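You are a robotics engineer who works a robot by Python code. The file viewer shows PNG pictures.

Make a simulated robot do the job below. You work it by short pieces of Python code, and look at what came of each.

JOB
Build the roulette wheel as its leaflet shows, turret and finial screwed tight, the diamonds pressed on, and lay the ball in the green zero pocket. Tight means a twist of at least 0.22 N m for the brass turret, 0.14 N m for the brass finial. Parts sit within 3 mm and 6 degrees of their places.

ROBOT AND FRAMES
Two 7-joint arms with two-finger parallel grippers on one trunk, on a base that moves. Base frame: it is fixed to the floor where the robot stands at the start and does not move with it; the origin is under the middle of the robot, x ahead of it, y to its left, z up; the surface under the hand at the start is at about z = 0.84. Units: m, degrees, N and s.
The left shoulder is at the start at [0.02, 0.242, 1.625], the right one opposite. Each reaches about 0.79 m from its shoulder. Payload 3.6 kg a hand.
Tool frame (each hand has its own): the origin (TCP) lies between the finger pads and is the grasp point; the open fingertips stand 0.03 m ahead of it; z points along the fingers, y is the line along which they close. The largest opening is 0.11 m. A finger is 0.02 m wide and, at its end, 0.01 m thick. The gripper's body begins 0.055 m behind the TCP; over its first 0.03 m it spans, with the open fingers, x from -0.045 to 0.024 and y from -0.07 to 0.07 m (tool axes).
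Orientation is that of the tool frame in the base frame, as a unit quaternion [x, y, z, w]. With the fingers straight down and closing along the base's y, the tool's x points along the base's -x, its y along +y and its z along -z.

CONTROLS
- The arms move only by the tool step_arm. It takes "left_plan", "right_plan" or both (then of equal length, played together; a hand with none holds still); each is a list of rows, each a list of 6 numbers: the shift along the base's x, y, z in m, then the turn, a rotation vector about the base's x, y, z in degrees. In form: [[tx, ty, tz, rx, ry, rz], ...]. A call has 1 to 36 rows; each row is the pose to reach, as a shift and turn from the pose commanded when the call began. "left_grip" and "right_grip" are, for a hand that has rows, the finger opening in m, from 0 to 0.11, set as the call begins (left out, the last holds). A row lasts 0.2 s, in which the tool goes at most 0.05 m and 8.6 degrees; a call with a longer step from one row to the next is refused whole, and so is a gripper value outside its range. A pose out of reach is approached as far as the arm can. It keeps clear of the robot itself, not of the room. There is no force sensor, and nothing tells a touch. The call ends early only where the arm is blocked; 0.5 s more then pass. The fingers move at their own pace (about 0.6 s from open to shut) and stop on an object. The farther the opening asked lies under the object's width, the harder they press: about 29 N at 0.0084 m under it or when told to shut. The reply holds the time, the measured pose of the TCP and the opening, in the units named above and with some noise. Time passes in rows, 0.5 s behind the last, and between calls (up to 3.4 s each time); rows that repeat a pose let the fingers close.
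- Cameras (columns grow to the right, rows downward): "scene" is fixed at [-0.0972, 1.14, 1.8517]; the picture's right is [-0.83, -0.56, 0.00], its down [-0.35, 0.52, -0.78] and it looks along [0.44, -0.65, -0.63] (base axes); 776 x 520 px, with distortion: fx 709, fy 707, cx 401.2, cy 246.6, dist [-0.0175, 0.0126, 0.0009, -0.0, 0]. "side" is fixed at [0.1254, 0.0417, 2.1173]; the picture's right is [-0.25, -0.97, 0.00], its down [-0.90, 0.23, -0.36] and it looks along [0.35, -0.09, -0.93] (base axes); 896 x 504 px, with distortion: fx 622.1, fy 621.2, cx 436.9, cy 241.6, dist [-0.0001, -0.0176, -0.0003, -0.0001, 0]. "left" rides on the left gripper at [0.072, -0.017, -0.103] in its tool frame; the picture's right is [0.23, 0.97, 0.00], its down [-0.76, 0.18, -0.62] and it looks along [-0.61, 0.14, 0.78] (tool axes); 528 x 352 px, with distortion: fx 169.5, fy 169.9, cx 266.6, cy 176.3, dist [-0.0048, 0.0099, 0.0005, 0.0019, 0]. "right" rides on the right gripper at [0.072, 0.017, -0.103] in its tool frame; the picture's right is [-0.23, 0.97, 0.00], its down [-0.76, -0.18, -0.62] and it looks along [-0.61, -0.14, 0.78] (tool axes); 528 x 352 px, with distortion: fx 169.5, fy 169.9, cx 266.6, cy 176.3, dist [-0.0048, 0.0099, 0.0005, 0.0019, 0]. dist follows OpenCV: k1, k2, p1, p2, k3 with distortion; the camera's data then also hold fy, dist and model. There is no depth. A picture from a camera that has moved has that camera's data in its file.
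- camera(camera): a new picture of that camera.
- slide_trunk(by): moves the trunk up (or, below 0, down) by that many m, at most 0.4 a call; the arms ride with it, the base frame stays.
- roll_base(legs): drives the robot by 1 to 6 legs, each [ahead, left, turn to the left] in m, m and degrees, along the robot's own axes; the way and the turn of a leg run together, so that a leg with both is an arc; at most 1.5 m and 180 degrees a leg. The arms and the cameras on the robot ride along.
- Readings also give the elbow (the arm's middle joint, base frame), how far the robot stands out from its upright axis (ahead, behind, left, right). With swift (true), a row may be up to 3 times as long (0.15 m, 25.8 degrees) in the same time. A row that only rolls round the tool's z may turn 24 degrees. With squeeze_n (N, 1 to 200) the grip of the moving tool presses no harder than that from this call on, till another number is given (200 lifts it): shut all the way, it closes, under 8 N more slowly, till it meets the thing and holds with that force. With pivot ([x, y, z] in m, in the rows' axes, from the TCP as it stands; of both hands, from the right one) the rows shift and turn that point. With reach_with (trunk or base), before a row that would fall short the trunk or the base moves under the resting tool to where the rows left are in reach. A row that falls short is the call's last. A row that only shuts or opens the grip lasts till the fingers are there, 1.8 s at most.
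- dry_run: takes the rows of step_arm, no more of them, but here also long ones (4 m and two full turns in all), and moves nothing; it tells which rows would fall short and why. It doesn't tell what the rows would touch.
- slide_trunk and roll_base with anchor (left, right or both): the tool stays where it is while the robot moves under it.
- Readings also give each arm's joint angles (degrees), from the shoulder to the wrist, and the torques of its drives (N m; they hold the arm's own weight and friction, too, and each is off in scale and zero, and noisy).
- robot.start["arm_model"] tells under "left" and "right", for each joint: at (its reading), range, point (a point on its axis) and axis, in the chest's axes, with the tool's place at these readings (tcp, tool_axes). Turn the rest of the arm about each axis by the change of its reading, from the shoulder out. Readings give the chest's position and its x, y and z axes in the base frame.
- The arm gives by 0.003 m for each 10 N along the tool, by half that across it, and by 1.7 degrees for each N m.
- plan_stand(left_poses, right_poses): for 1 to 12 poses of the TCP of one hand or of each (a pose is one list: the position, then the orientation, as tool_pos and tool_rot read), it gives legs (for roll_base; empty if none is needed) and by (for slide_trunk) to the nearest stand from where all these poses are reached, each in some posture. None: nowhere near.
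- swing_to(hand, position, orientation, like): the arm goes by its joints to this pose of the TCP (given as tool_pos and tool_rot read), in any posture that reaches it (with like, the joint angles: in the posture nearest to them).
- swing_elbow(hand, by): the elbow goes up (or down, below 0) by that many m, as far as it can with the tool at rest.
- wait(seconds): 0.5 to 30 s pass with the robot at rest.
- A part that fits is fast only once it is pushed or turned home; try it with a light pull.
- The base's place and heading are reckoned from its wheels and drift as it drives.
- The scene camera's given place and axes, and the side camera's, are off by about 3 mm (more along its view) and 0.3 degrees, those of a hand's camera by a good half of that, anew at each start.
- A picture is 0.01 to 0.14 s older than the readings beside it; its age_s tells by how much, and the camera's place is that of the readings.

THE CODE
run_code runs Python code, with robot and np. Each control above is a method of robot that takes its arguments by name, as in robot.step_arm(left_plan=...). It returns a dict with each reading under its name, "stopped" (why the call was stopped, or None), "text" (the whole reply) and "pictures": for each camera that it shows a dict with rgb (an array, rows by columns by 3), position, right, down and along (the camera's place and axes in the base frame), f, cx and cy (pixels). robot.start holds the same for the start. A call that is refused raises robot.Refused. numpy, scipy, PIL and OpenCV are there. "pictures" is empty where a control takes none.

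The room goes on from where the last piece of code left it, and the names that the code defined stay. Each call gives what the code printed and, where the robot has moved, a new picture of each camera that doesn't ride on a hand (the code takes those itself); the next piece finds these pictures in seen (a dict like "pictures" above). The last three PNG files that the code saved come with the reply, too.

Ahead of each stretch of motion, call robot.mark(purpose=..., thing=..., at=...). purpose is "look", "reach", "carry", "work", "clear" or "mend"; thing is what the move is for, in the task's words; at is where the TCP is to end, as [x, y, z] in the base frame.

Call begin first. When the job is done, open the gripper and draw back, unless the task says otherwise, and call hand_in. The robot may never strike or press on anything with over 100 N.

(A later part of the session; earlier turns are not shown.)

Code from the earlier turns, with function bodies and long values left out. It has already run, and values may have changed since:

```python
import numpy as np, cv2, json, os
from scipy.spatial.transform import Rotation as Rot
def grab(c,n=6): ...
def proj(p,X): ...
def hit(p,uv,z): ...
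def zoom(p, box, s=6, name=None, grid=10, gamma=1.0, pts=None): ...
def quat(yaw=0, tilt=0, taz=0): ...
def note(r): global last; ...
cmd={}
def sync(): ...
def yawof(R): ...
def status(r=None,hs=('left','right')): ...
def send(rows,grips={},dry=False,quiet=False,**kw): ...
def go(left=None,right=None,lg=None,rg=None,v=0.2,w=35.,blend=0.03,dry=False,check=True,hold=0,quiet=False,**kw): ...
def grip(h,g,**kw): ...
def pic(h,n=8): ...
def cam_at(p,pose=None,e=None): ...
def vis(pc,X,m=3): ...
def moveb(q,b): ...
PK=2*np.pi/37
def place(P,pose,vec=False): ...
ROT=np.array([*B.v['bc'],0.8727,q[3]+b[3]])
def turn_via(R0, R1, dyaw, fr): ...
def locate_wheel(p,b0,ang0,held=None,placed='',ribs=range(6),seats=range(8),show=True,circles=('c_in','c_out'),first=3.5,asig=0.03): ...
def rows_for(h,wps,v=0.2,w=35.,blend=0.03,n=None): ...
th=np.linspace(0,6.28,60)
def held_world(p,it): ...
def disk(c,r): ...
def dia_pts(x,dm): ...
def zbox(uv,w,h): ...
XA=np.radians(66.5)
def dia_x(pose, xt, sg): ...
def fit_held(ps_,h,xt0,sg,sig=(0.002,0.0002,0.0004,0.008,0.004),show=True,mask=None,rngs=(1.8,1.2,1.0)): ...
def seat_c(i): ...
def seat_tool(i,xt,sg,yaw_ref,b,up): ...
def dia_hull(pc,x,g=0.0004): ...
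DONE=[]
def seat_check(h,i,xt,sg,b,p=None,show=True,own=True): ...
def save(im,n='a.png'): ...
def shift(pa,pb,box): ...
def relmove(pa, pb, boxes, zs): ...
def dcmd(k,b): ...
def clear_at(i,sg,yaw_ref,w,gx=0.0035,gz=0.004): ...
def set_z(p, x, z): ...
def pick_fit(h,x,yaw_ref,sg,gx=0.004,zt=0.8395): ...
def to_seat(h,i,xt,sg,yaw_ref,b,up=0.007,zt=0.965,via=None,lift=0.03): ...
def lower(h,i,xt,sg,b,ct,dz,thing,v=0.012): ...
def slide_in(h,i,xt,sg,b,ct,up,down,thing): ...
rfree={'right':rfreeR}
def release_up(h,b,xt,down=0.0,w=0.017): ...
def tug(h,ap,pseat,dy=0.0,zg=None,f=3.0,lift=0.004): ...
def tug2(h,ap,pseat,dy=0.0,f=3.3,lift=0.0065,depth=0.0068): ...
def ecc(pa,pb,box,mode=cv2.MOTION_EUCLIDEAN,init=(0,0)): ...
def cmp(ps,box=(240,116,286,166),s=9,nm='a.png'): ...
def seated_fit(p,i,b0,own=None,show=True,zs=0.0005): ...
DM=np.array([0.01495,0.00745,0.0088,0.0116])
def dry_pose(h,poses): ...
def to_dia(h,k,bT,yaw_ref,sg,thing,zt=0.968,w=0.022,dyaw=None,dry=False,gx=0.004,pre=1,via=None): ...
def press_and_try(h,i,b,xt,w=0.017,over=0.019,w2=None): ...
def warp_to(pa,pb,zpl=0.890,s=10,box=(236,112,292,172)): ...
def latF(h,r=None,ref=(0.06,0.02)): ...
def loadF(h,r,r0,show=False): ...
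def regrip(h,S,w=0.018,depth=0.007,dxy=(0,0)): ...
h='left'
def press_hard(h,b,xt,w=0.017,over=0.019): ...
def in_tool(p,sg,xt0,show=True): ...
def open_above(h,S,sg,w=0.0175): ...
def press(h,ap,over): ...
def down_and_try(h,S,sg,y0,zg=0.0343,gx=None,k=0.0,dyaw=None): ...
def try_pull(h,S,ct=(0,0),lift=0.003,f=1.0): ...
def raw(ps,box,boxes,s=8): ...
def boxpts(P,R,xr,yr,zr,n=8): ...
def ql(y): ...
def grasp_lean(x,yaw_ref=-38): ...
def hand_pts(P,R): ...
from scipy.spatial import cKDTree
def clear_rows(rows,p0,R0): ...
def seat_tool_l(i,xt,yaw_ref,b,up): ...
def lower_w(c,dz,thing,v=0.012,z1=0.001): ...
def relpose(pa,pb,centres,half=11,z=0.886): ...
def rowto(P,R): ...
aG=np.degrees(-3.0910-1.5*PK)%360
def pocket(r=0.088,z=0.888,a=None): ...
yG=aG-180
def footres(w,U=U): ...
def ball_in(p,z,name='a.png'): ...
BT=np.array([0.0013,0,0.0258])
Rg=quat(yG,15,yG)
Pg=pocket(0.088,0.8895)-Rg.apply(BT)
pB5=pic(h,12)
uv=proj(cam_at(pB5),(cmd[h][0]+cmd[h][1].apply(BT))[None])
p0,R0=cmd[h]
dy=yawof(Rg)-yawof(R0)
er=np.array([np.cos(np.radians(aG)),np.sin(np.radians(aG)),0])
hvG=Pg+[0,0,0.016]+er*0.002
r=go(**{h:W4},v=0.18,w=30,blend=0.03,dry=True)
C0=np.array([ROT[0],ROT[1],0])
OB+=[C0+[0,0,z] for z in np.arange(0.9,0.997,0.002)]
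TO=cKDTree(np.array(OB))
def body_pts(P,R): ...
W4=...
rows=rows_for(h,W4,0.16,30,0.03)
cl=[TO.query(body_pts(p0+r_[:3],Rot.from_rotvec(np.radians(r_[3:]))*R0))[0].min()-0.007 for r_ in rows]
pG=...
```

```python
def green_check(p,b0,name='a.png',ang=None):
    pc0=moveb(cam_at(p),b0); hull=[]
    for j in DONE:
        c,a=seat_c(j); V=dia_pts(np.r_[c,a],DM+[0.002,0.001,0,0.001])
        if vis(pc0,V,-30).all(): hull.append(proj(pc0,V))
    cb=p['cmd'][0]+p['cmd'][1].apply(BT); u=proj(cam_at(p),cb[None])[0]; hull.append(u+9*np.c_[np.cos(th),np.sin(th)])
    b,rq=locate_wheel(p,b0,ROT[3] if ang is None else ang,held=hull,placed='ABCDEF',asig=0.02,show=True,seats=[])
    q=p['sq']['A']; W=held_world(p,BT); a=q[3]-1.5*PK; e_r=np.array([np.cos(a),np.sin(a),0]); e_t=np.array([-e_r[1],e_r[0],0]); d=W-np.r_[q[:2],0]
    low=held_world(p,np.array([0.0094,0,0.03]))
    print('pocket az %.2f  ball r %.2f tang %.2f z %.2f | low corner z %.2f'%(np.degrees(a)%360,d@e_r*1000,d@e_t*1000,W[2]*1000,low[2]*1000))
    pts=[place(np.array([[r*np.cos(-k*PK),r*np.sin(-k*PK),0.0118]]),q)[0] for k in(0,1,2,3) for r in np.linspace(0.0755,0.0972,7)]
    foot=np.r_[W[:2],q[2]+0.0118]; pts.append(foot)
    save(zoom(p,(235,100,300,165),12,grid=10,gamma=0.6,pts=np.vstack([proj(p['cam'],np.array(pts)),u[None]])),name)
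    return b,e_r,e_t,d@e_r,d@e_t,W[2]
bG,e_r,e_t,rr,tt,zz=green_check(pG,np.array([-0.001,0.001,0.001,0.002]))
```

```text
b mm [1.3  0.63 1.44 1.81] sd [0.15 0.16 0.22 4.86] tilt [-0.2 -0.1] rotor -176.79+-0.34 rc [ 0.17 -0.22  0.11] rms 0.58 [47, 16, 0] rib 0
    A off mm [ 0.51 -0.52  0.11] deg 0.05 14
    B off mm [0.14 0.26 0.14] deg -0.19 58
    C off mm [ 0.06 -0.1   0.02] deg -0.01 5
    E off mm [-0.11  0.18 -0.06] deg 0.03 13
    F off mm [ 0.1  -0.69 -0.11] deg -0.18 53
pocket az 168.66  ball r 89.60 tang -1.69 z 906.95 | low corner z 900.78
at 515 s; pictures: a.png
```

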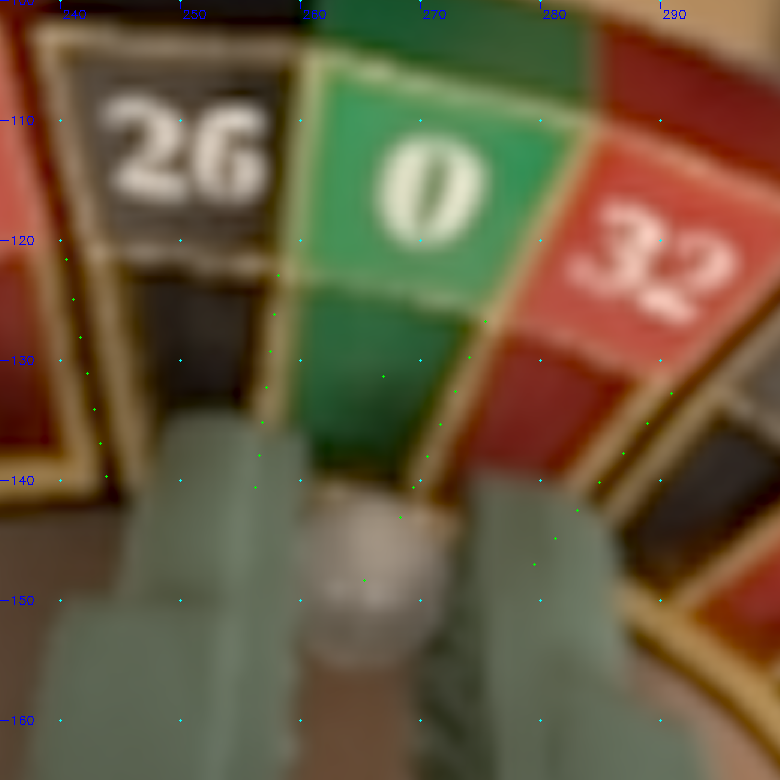

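```python
p0,R0=cmd[h]; c=e_t*0.0011+e_r*(-0.0012); e=p0+c+[0,0,-0.0135]
robot.mark(purpose='carry',thing='ball, into the green zero pocket',at=(e-[0,0,0.003]).round(4).tolist())
go(**{h:[(p0+c+[0,0,-0.005],R0),(e,R0)]},v=0.025,blend=0.002,hold=1); print(loadF(h,last,rfree[h]))
pG2=pic(h,12); bG,e_r,e_t,rr,tt,zz=green_check(pG2,bG)
```

```text
left pos [0.4387 0.0986 0.9188] yaw -11.7 err mm [-0.2  1.   1.5] deg [-0.34 -0.33 -0.04] w 0.0111 
   q [-56.1, -14.5, 43.3, 104.2, 56.9, -50.0, -17.0] elbow [0.1703, 0.0441, 1.2793] 
   tq [-7.91, 1.23, 3.64, 3.21, -0.05, 0.25, 0.15]
t 516.7 stopped None ["left joints allow a turn about the tool's z of: [170.0, 0.0]"] chest [0.1988, -0.2443, 1.4672]
[0.2 0.2 1.4]
b mm [ 0.31 -0.68  1.74  1.68] sd [0.15 0.16 0.22 4.86] tilt [-0.18 -0.08] rotor -176.85+-0.35 rc [ 0.17 -0.21 -0.06] rms 0.57 [34, 11, 0] rib 0
    A off mm [ 0.63 -0.52  0.12] deg 0.05 14
    B off mm [0.17 0.32 0.12] deg -0.16 56
    E off mm [-0.37  0.1  -0.25] deg -0.11 8
    F off mm [ 0.24 -0.75 -0.05] deg -0.04 53
pocket az 168.61  ball r 89.24 tang 0.97 z 893.75 | low corner z 887.58
at 517 s; pictures: scene, side, a.png
```

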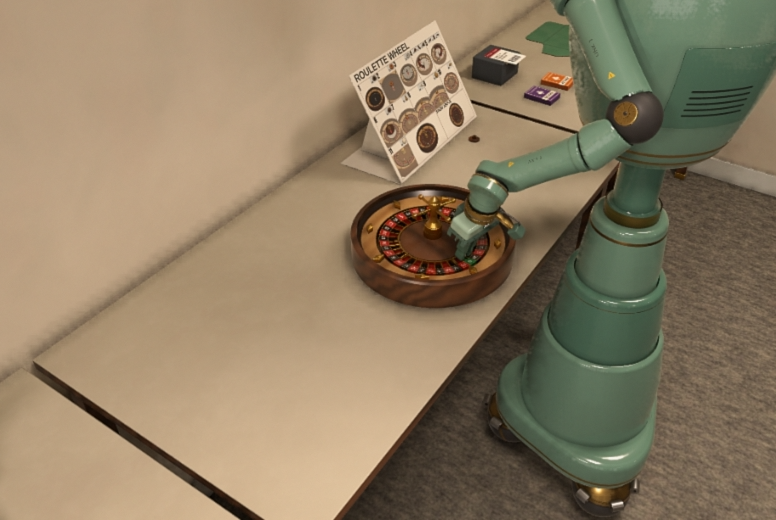

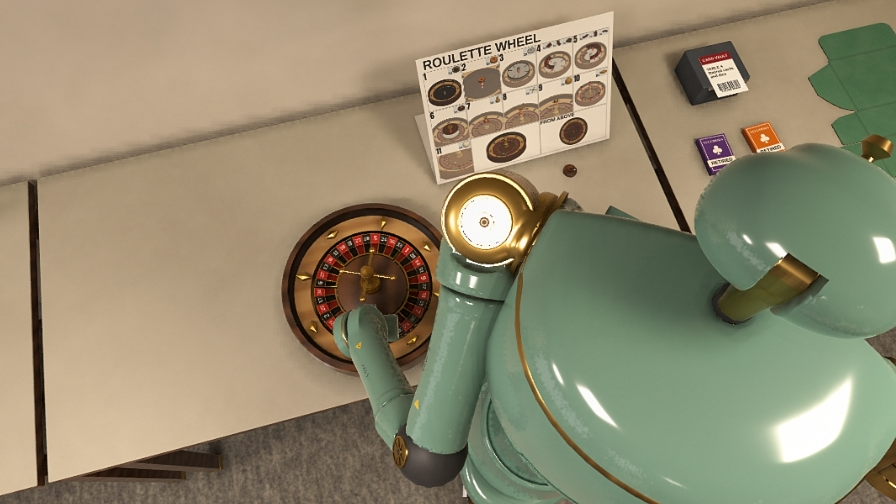

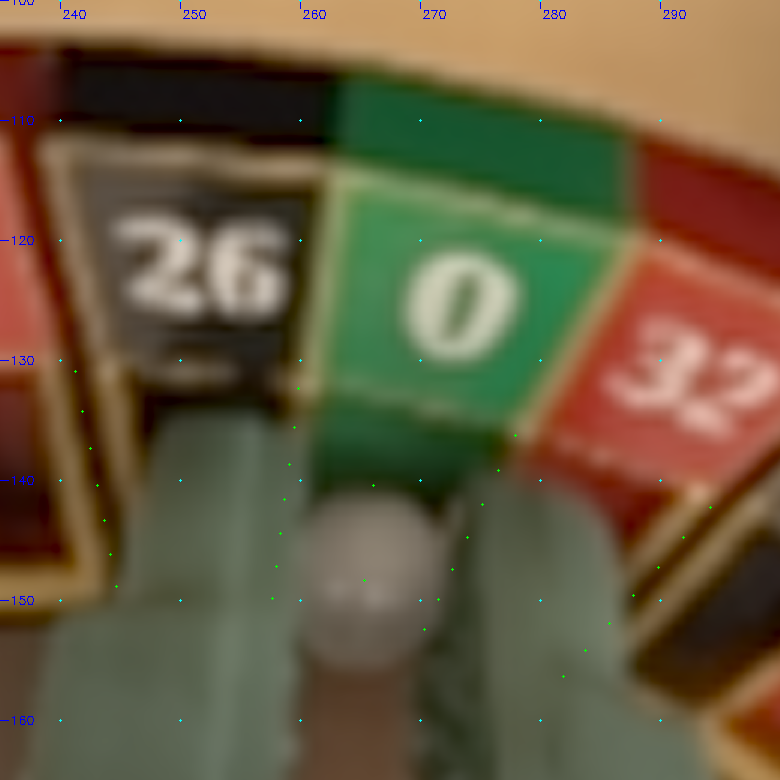

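```python
p0,R0=cmd[h]; c=e_t*(-0.0006)+e_r*(-0.0012)
send({h:[[*(c*0.6)[:2],-0.0012,0,0,0],[*c[:2],-0.0025,0,0,0],[*c[:2],-0.0033,0,0,0]]}); print(loadF(h,last,rfree[h]))
pG3=pic(h,12); bG,e_r,e_t,rr,tt,zz=green_check(pG3,bG)
```

```text
left pos [0.4391 0.0983 0.9151] yaw -11.7 err mm [-1.1  0.3  1.1] deg [-0.23 -0.34 -0.02] w 0.0111 
   q [-55.6, -14.2, 43.2, 103.3, 56.8, -49.6, -17.2] elbow [0.1715, 0.044, 1.2803] 
   tq [-8.35, 0.56, 3.12, 3.37, 0.04, 0.11, 0.16]
t 517.5 stopped None ["left joints allow a turn about the tool's z of: [180.0, 0.0]"] chest [0.1986, -0.2445, 1.4672]
[ 0.7 -0.9 -0.2]
b mm [ 0.05 -0.68  1.99  1.55] sd [0.15 0.15 0.22 4.86] tilt [-0.1  -0.04] rotor -176.85+-0.35 rc [ 0.14 -0.13  0.01] rms 0.62 [33, 10, 0] rib 0
    A off mm [ 0.56 -0.61  0.11] deg 0.00 13
    B off mm [0.12 0.23 0.12] deg -0.15 54
    E off mm [-0.1   0.58 -0.29] deg -0.16 5
    F off mm [-0.02 -0.72  0.07] deg -0.14 55
pocket az 168.56  ball r 88.21 tang 0.36 z 890.69 | low corner z 884.53
at 518 s; pictures: scene, side, a.png
```

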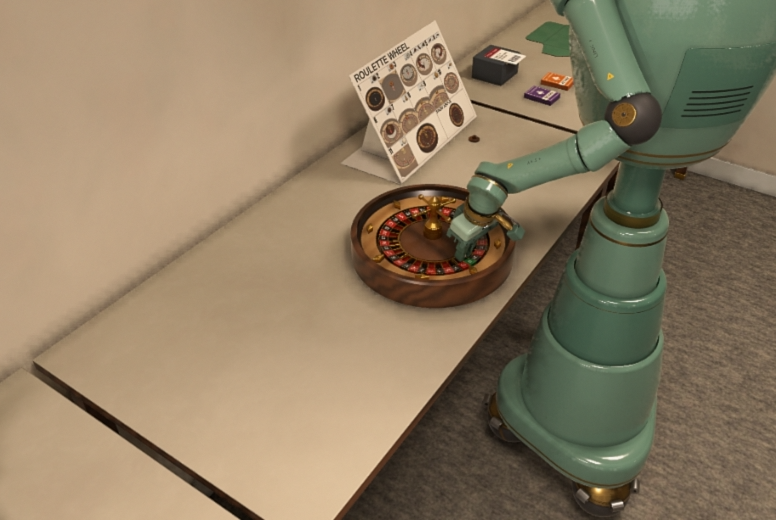

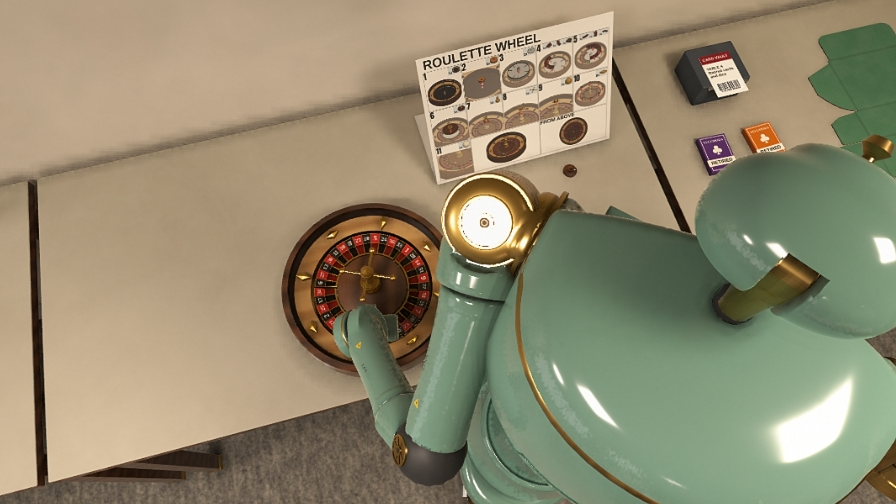

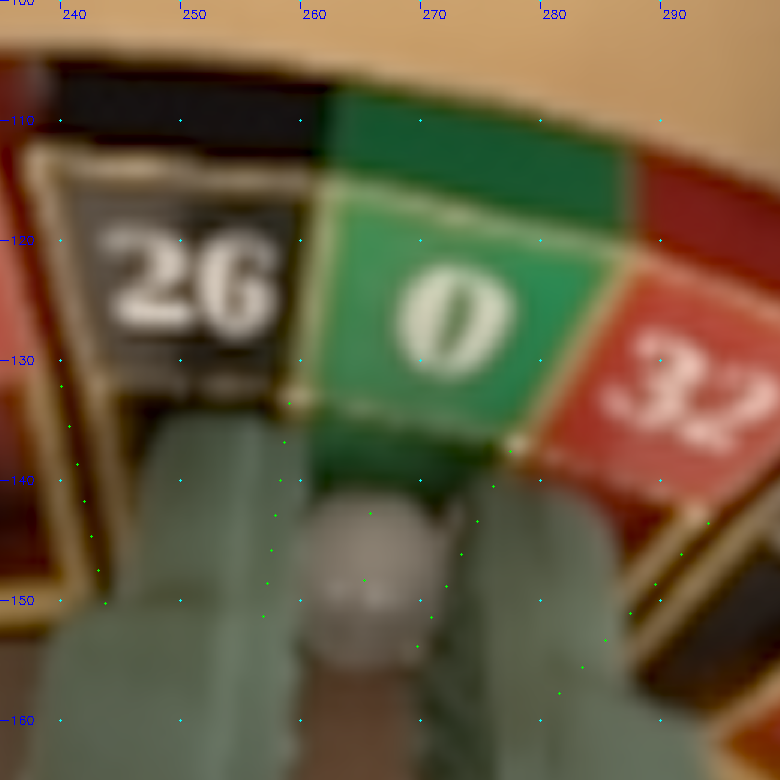

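```python
robot.mark(purpose='clear',thing='ball, in the green zero pocket',at=cmd[h][0].round(4).tolist())
grip(h,0.0148)
pG4=pic(h,12); save(zoom(pG4,(235,100,300,165),12,grid=10,gamma=0.6),'a.png')
```

```text
left pos [0.4391 0.0982 0.9149] yaw -11.7 err mm [-1.1  0.2  0.9] deg [-0.23 -0.34 -0.02] w 0.0151 
   q [-55.6, -14.2, 43.2, 103.3, 56.6, -49.6, -17.2] elbow [0.1731, 0.0468, 1.2774] 
   tq [-8.02, 0.09, 3.19, 3.12, -0.03, 0.22, 0.15]
t 518.1 stopped None ["left joints allow a turn about the tool's z of: [180.0, 0.0]"] chest [0.1987, -0.2445, 1.4672]
at 518 s; pictures: scene, side, a.png
```

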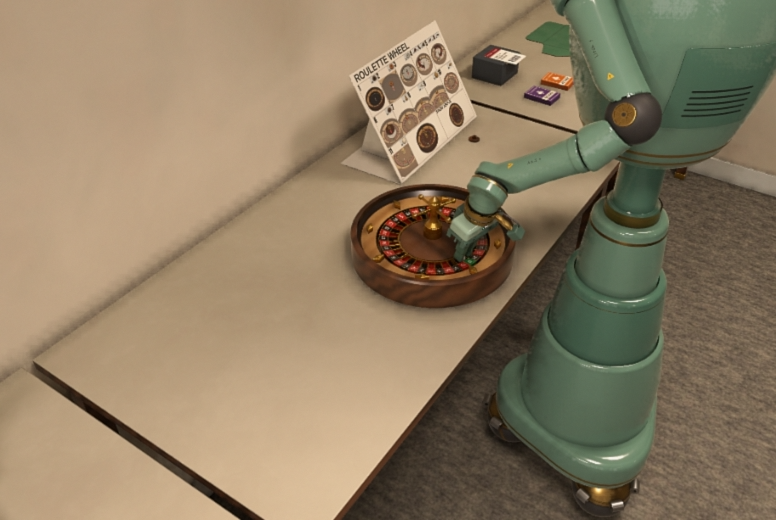

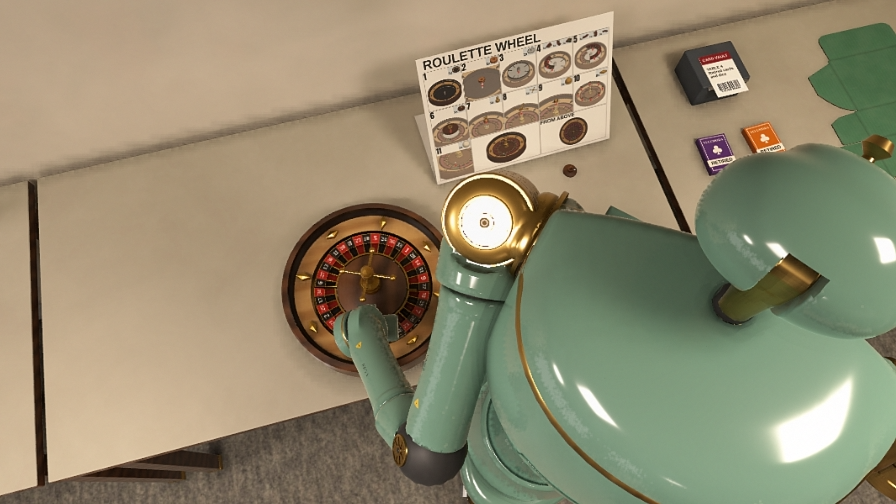

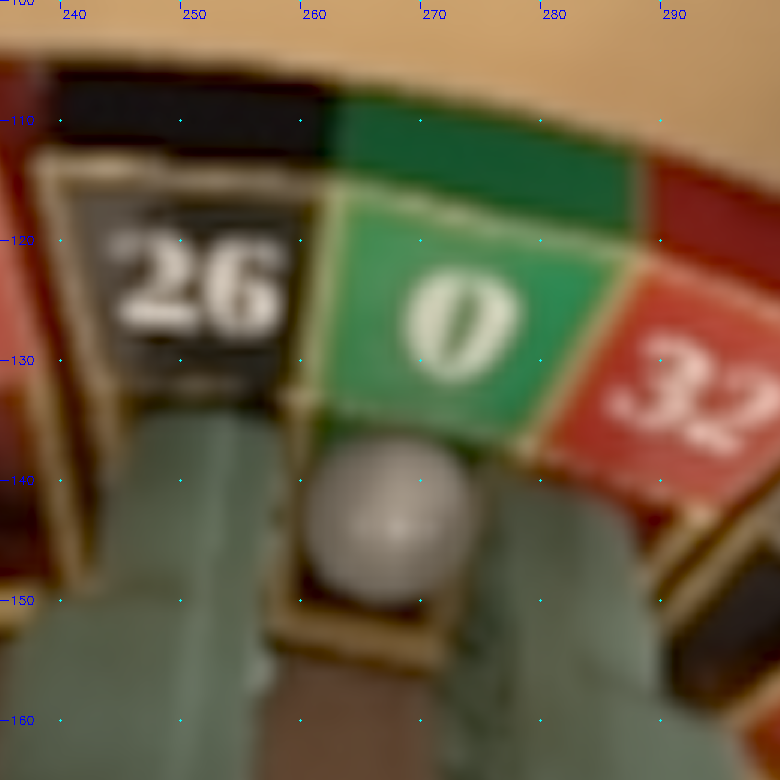

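```python
p0,R0=cmd[h]; e=p0+e_r*0.012+[0,0,0.055]
robot.mark(purpose='clear',thing='ball and wheel',at=e.round(4).tolist())
go(**{h:[(p0+[0,0,0.012],R0),(e,R0)]},v=0.08,blend=0.005)
pG5=pic(h,14); bG5,*_=green_check(pG5,bG,'b.png'); save(zoom(pG5,(60,0,460,230),2.6,grid=None,gamma=0.8),'a.png')
bG4,*_=green_check(pG4,bG,'c.png')
import os; os.remove('c.png')
```

```text
left pos [0.4287 0.1008 0.9705] yaw -11.7 err mm [0.3 0.4 1.5] deg [-0.22 -0.23 -0.02] w 0.0151 
   q [-63.8, -17.0, 43.5, 115.3, 59.9, -54.2, -12.8] elbow [0.1479, 0.0516, 1.3137] 
   tq [-8.8, 0.61, 3.58, 3.38, 0.13, 0.36, 0.08]
t 519.6 stopped None ["left joints allow a turn about the tool's z of: [160.0, -10.0]"] chest [0.1988, -0.2443, 1.4672]
b mm [ 0.37 -0.75  2.42  1.31] sd [0.21 0.23 0.29 4.85] tilt [-0.14 -0.16] rotor -176.78+-0.32 rc [ 0.21 -0.08 -0.13] rms 0.64 [52, 24, 0] rib 0
    A off mm [ 0.7  -0.07  0.16] deg 0.28 14
    B off mm [0.51 0.24 0.15] deg -0.28 60
    C off mm [-0.64 -0.27 -0.39] deg 0.14 9
    D off mm [ 0.08  0.23 -0.06] deg -0.17 9
    E off mm [0.15 0.16 0.03] deg 0.07 40
    F off mm [ 0.04 -0.63 -0.04] deg -0.39 52
pocket az 168.91  ball r 99.94 tang 0.84 z 946.13 | low corner z 939.96
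b mm [ 0.01 -0.78  1.7   1.45] sd [0.16 0.16 0.22 4.86] tilt [-0.05 -0.02] rotor -176.88+-0.35 rc [ 0.09 -0.15  0.04] rms 0.56 [31, 11, 0] rib 0
    A off mm [ 0.42 -0.24  0.07] deg -0.01 11
    B off mm [-0.    0.21  0.04] deg -0.11 56
    F off mm [-0.06 -0.66 -0.03] deg -0.18 54
pocket az 168.52  ball r 87.99 tang 0.78 z 890.40 | low corner z 884.24
at 520 s; pictures: scene, side, b.png, a.png
```

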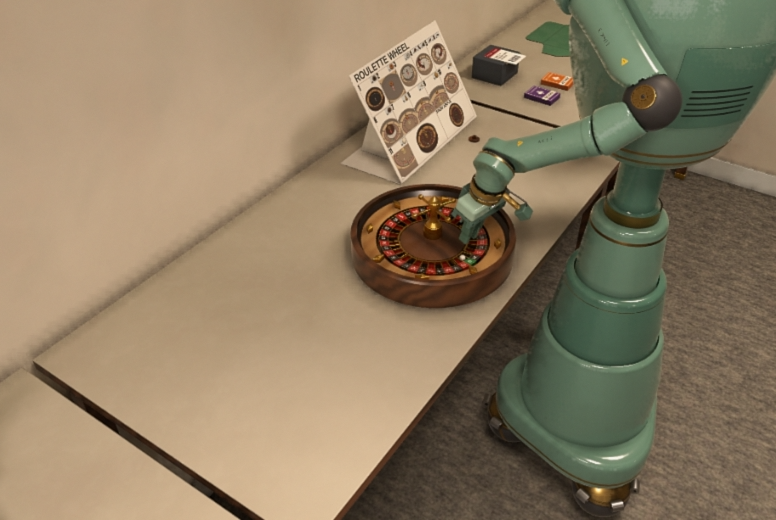

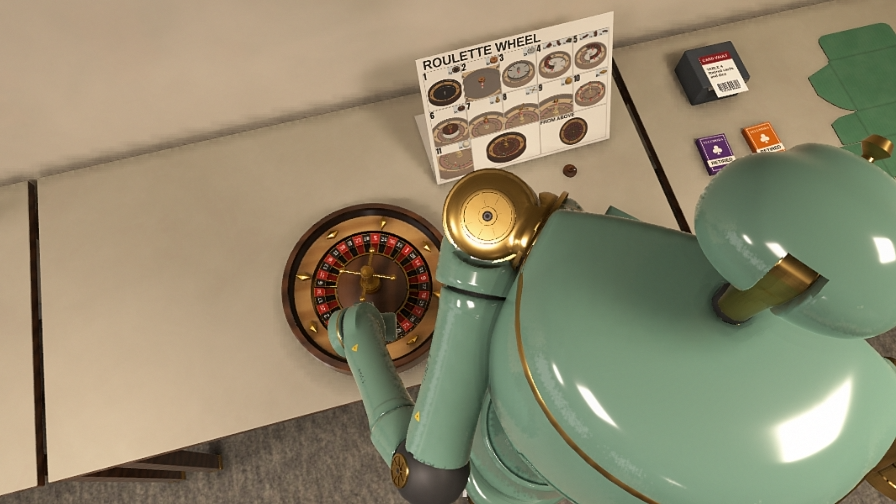

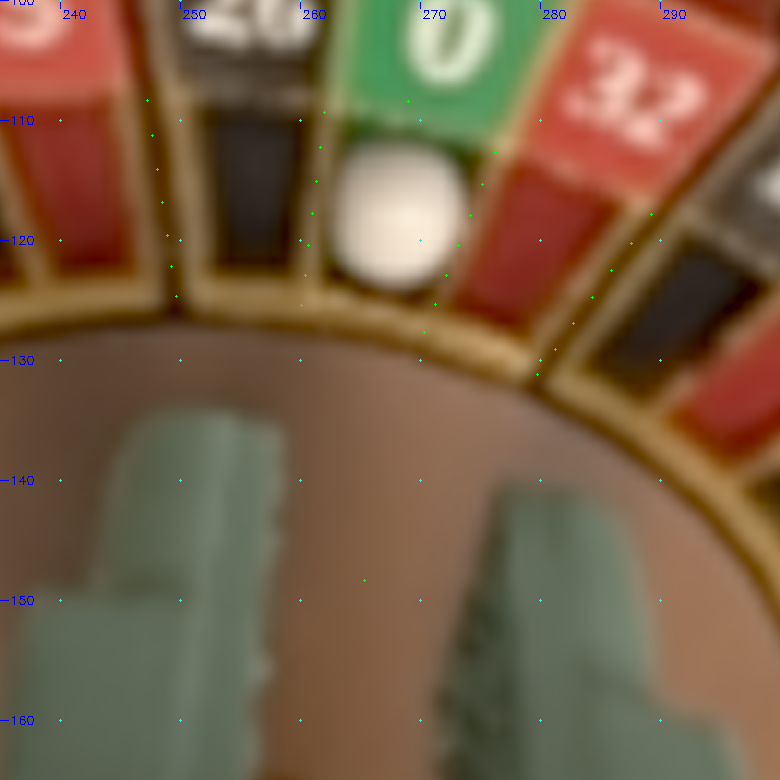

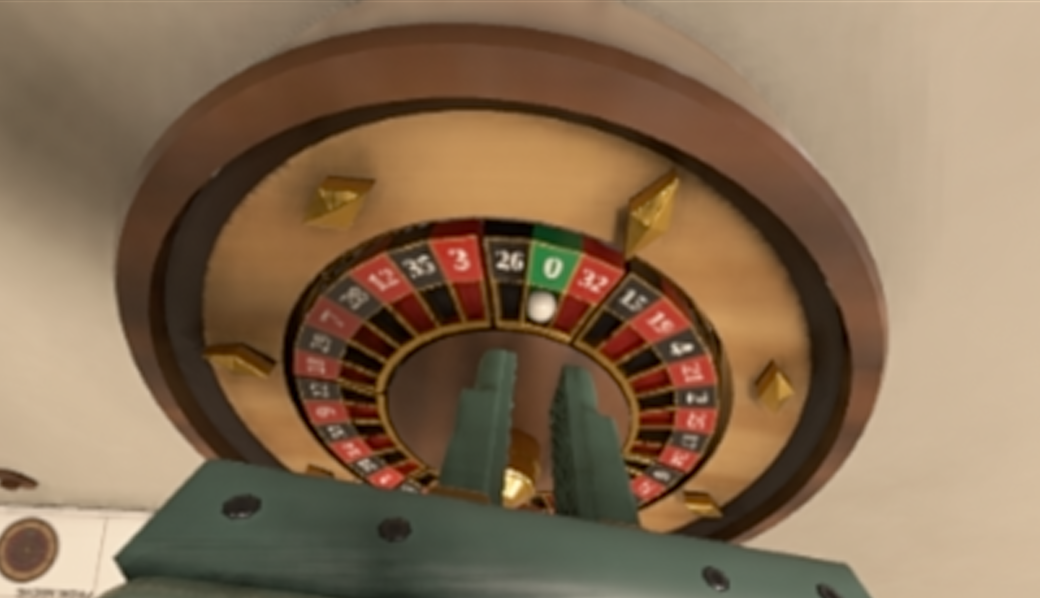

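```python
for z in (0.879,0.881,0.883,0.885,0.887):
    a=hit(pG4['cam'],np.array([[267.2,143.2]]),z)[0]; b_=hit(pG5['cam'],np.array([[268.2,118.0]]),z)[0]
    print(z,'r %.1f %.1f'%(np.linalg.norm(a[:2]-ROT[:2])*1000,np.linalg.norm(b_[:2]-ROT[:2])*1000),((a-b_)*1000).round(1))
p0,R0=cmd[h]; e=np.array([0.33,0.25,1.06]); Re=quat(yG,8,yG)
W5=[(p0+e_r*0.02+[0,0,0.045],R0),(e,Re)]
r=go(**{h:W5},v=0.18,blend=0.03,dry=True)
if 'every row' in r['text']:
    robot.mark(purpose='clear',thing='finished roulette wheel',at=e.tolist())
    go(**{h:W5},lg=0.07,v=0.18,blend=0.03,squeeze_n=200)
    pE=pic(h,14); save(zoom(pE,(0,0,528,352),2,grid=None,gamma=0.8),'b.png')
    pSi=grab('side',12); pS=grab('scene',12)
    save(np.hstack([zoom(pSi,(272,195,468,385),4,grid=None,gamma=0.8),zoom(pS,(340,150,530,340),4,grid=None,gamma=0.8)]),'a.png')
```

```text
0.879 r 83.5 84.0 [ 0.3 -0.5  0. ]
0.881 r 85.3 85.3 [-0.1 -0.5  0. ]
0.883 r 87.1 86.7 [-0.6 -0.5  0. ]
0.885 r 88.9 88.0 [-1.  -0.5  0. ]
0.887 r 90.7 89.4 [-1.5 -0.5  0. ]
dry: 8 left hand would fall short: row 2, 3, 4, 5, 6, 7, 8 (row 2: the arm would meet the robot's body; short by 0.016 m and 0.0 degrees; another posture of the arm reaches the last pose; with reach_with the robot looks for a place from which the rows are in reach)
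at 520 s; pictures: scene, side
```

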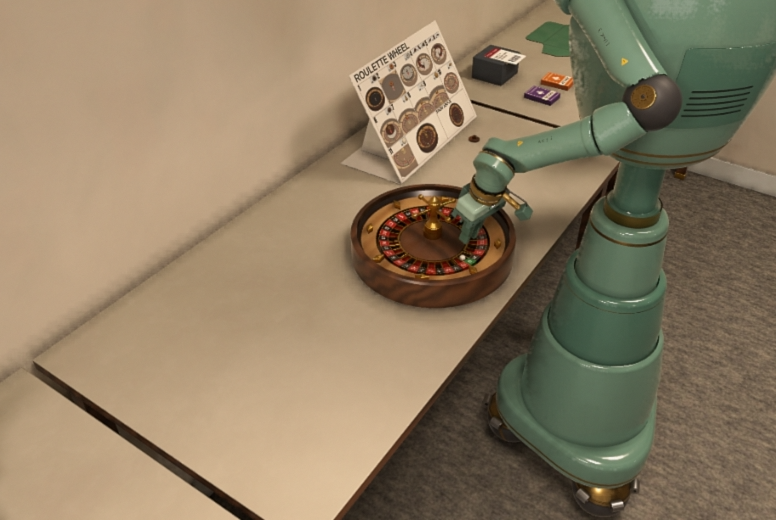

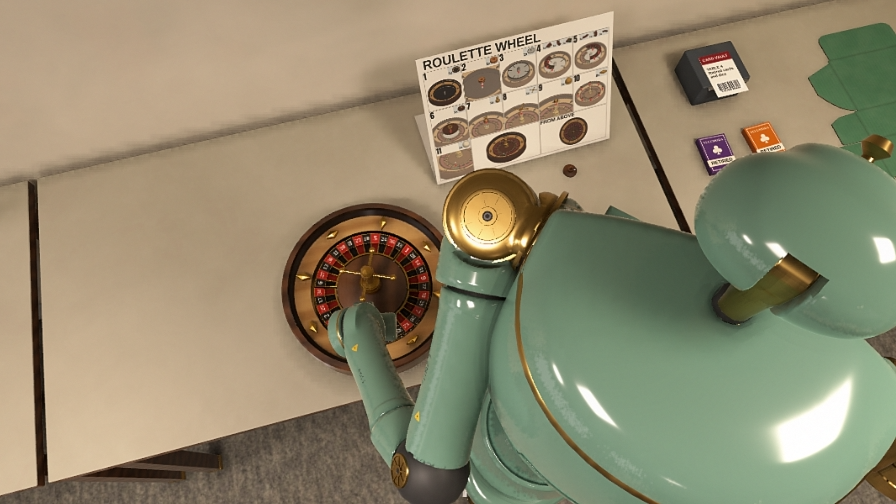

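```python
p0,R0=cmd[h]; ok_=None
for e,Re in [(np.array([0.38,0.32,1.03]),quat(yG,8,yG)),(np.array([0.42,0.33,1.03]),quat(yG,8,yG)),(np.array([0.44,0.33,1.02]),R0)]:
    W5=[(p0+[-0.002,0.035,0.03],R0),(e,Re)]
    r=go(**{h:W5},v=0.18,blend=0.03,dry=True)
    cl=min(TO.query(body_pts(p0+r_[:3],Rot.from_rotvec(np.radians(r_[3:]))*R0))[0].min()-0.007 for r_ in rows_for(h,W5,0.18,35,0.03)); print(e,cl)
    if 'every row is in reach' in r['text'] and cl>0.02: ok_=W5; break
if ok_:
    robot.mark(purpose='clear',thing='finished roulette wheel',at=e.tolist())
    go(**{h:ok_},lg=0.06,v=0.18,blend=0.03,squeeze_n=200)
    pE=pic(h,14); save(zoom(pE,(0,0,528,352),2,grid=None,gamma=0.8),'b.png')
    pSi=grab('side',12); pS=grab('scene',12)
    save(np.hstack([zoom(pSi,(272,195,468,385),4,grid=None,gamma=0.8),zoom(pS,(340,150,530,340),4,grid=None,gamma=0.8)]),'a.png')
```

```text
dry: 9 every row is in reach
[0.38 0.32 1.03] 0.03795995461070585
left pos [0.3803 0.3223 1.0311] yaw -11.9 err mm [0.3 2.3 1.1] deg [-0.26 -0.51 -0.17] w 0.0596 
   q [-58.5, -5.8, 80.8, 84.0, 92.7, -85.9, -39.4] elbow [0.1938, 0.0971, 1.301] 
   tq [-12.54, 1.89, 5.66, 2.72, 0.0, 0.22, 0.19]
t 521.8 stopped None ["left joints allow a turn about the tool's z of: [130.0, -210.0]"] chest [0.2002, -0.2445, 1.4687]
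at 522 s; pictures: scene, side, b.png, a.png
```

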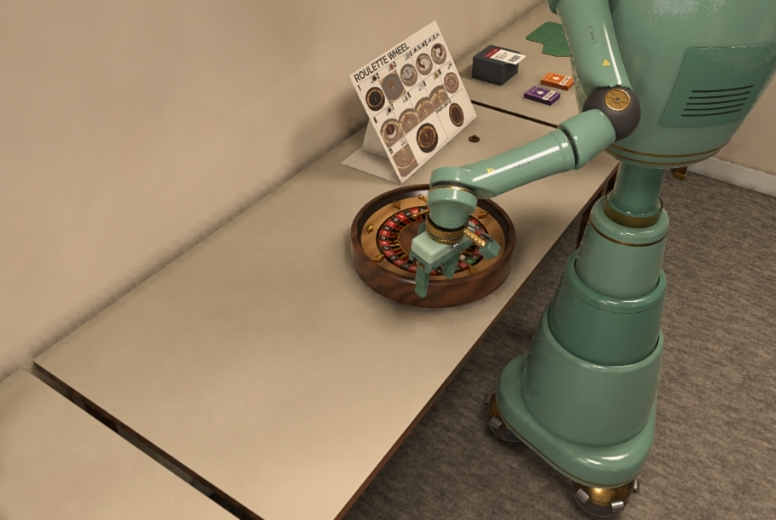

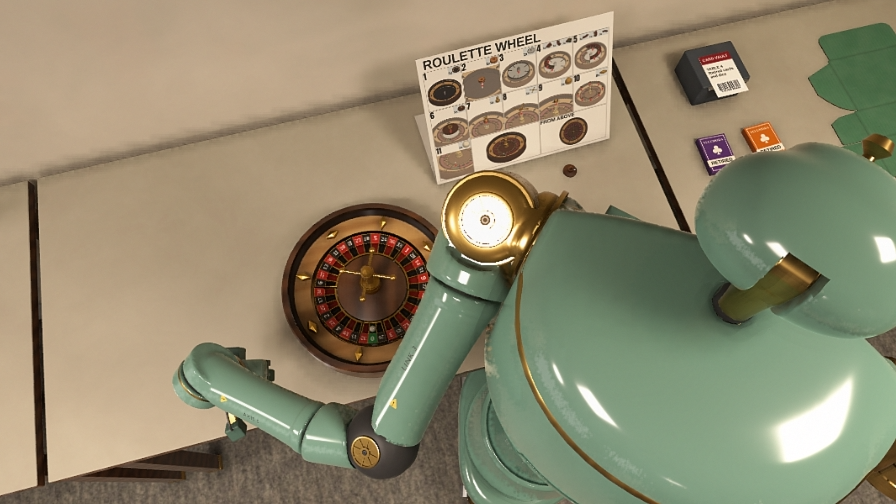

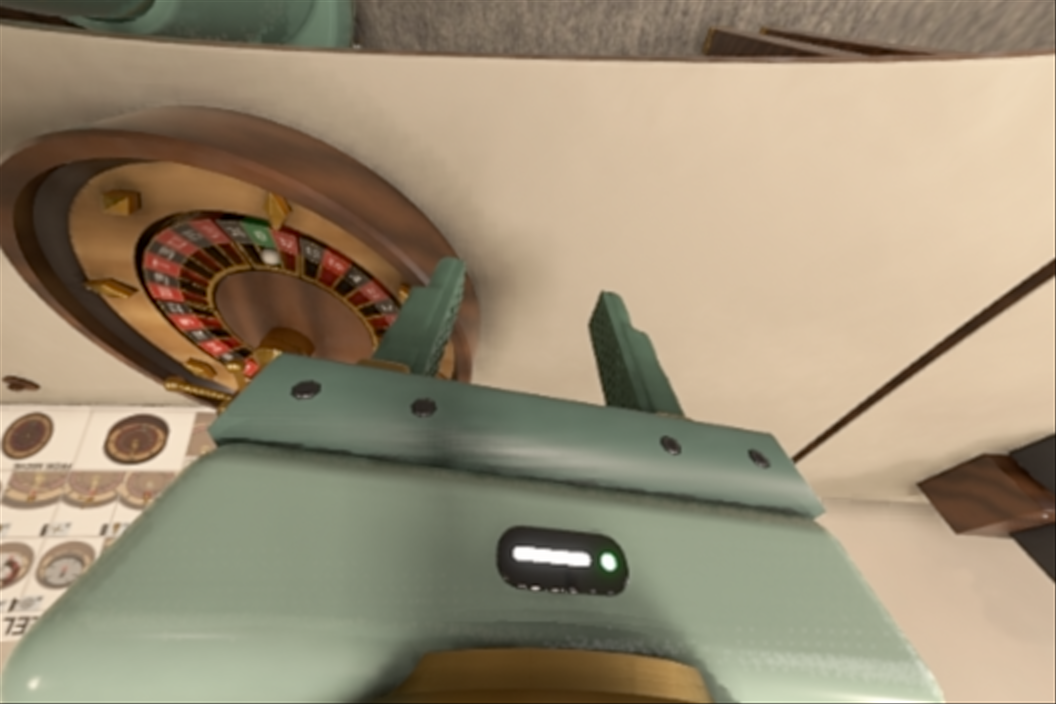

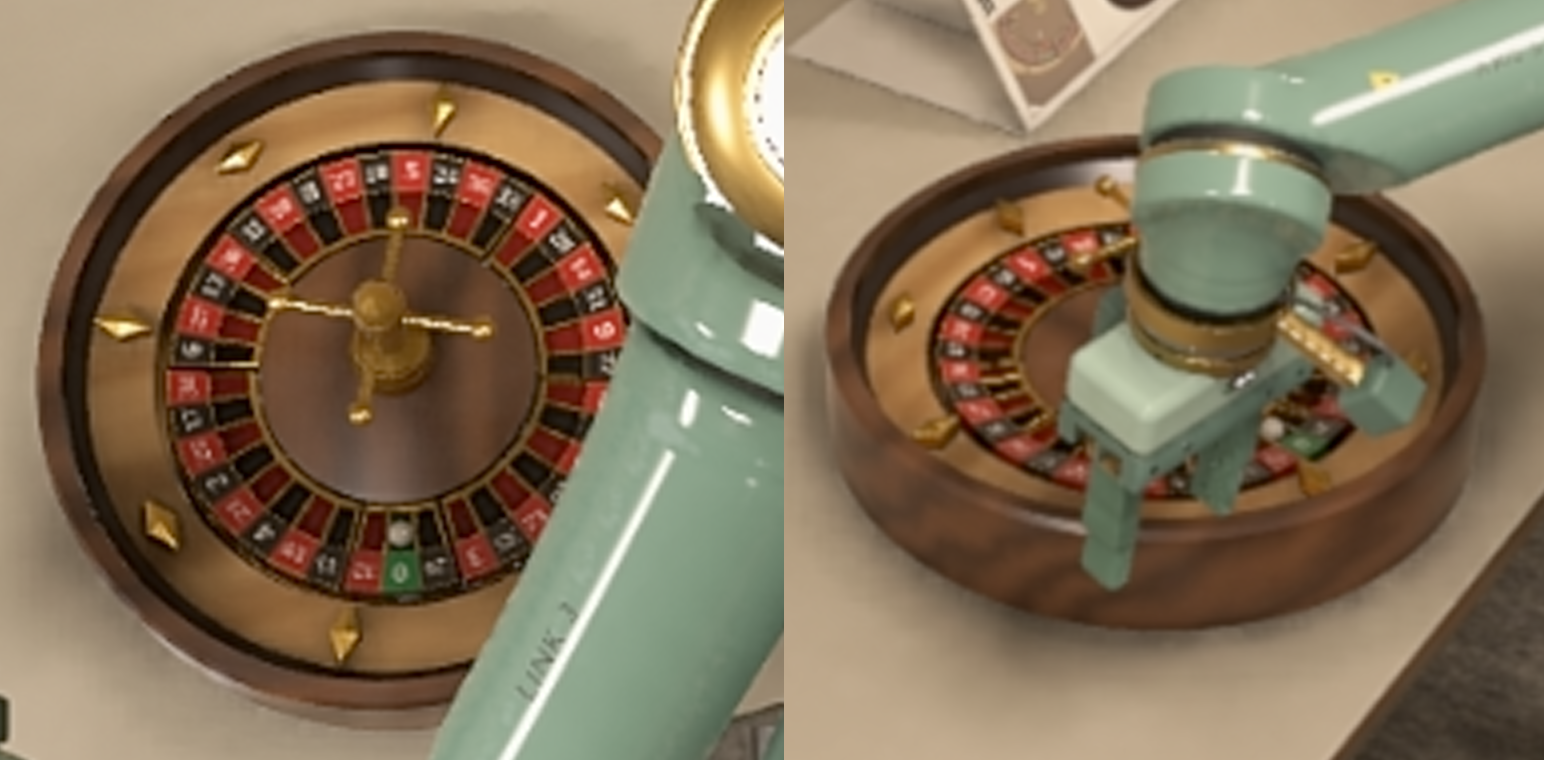

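Request:
hand_in()

```text
Handed in.
```

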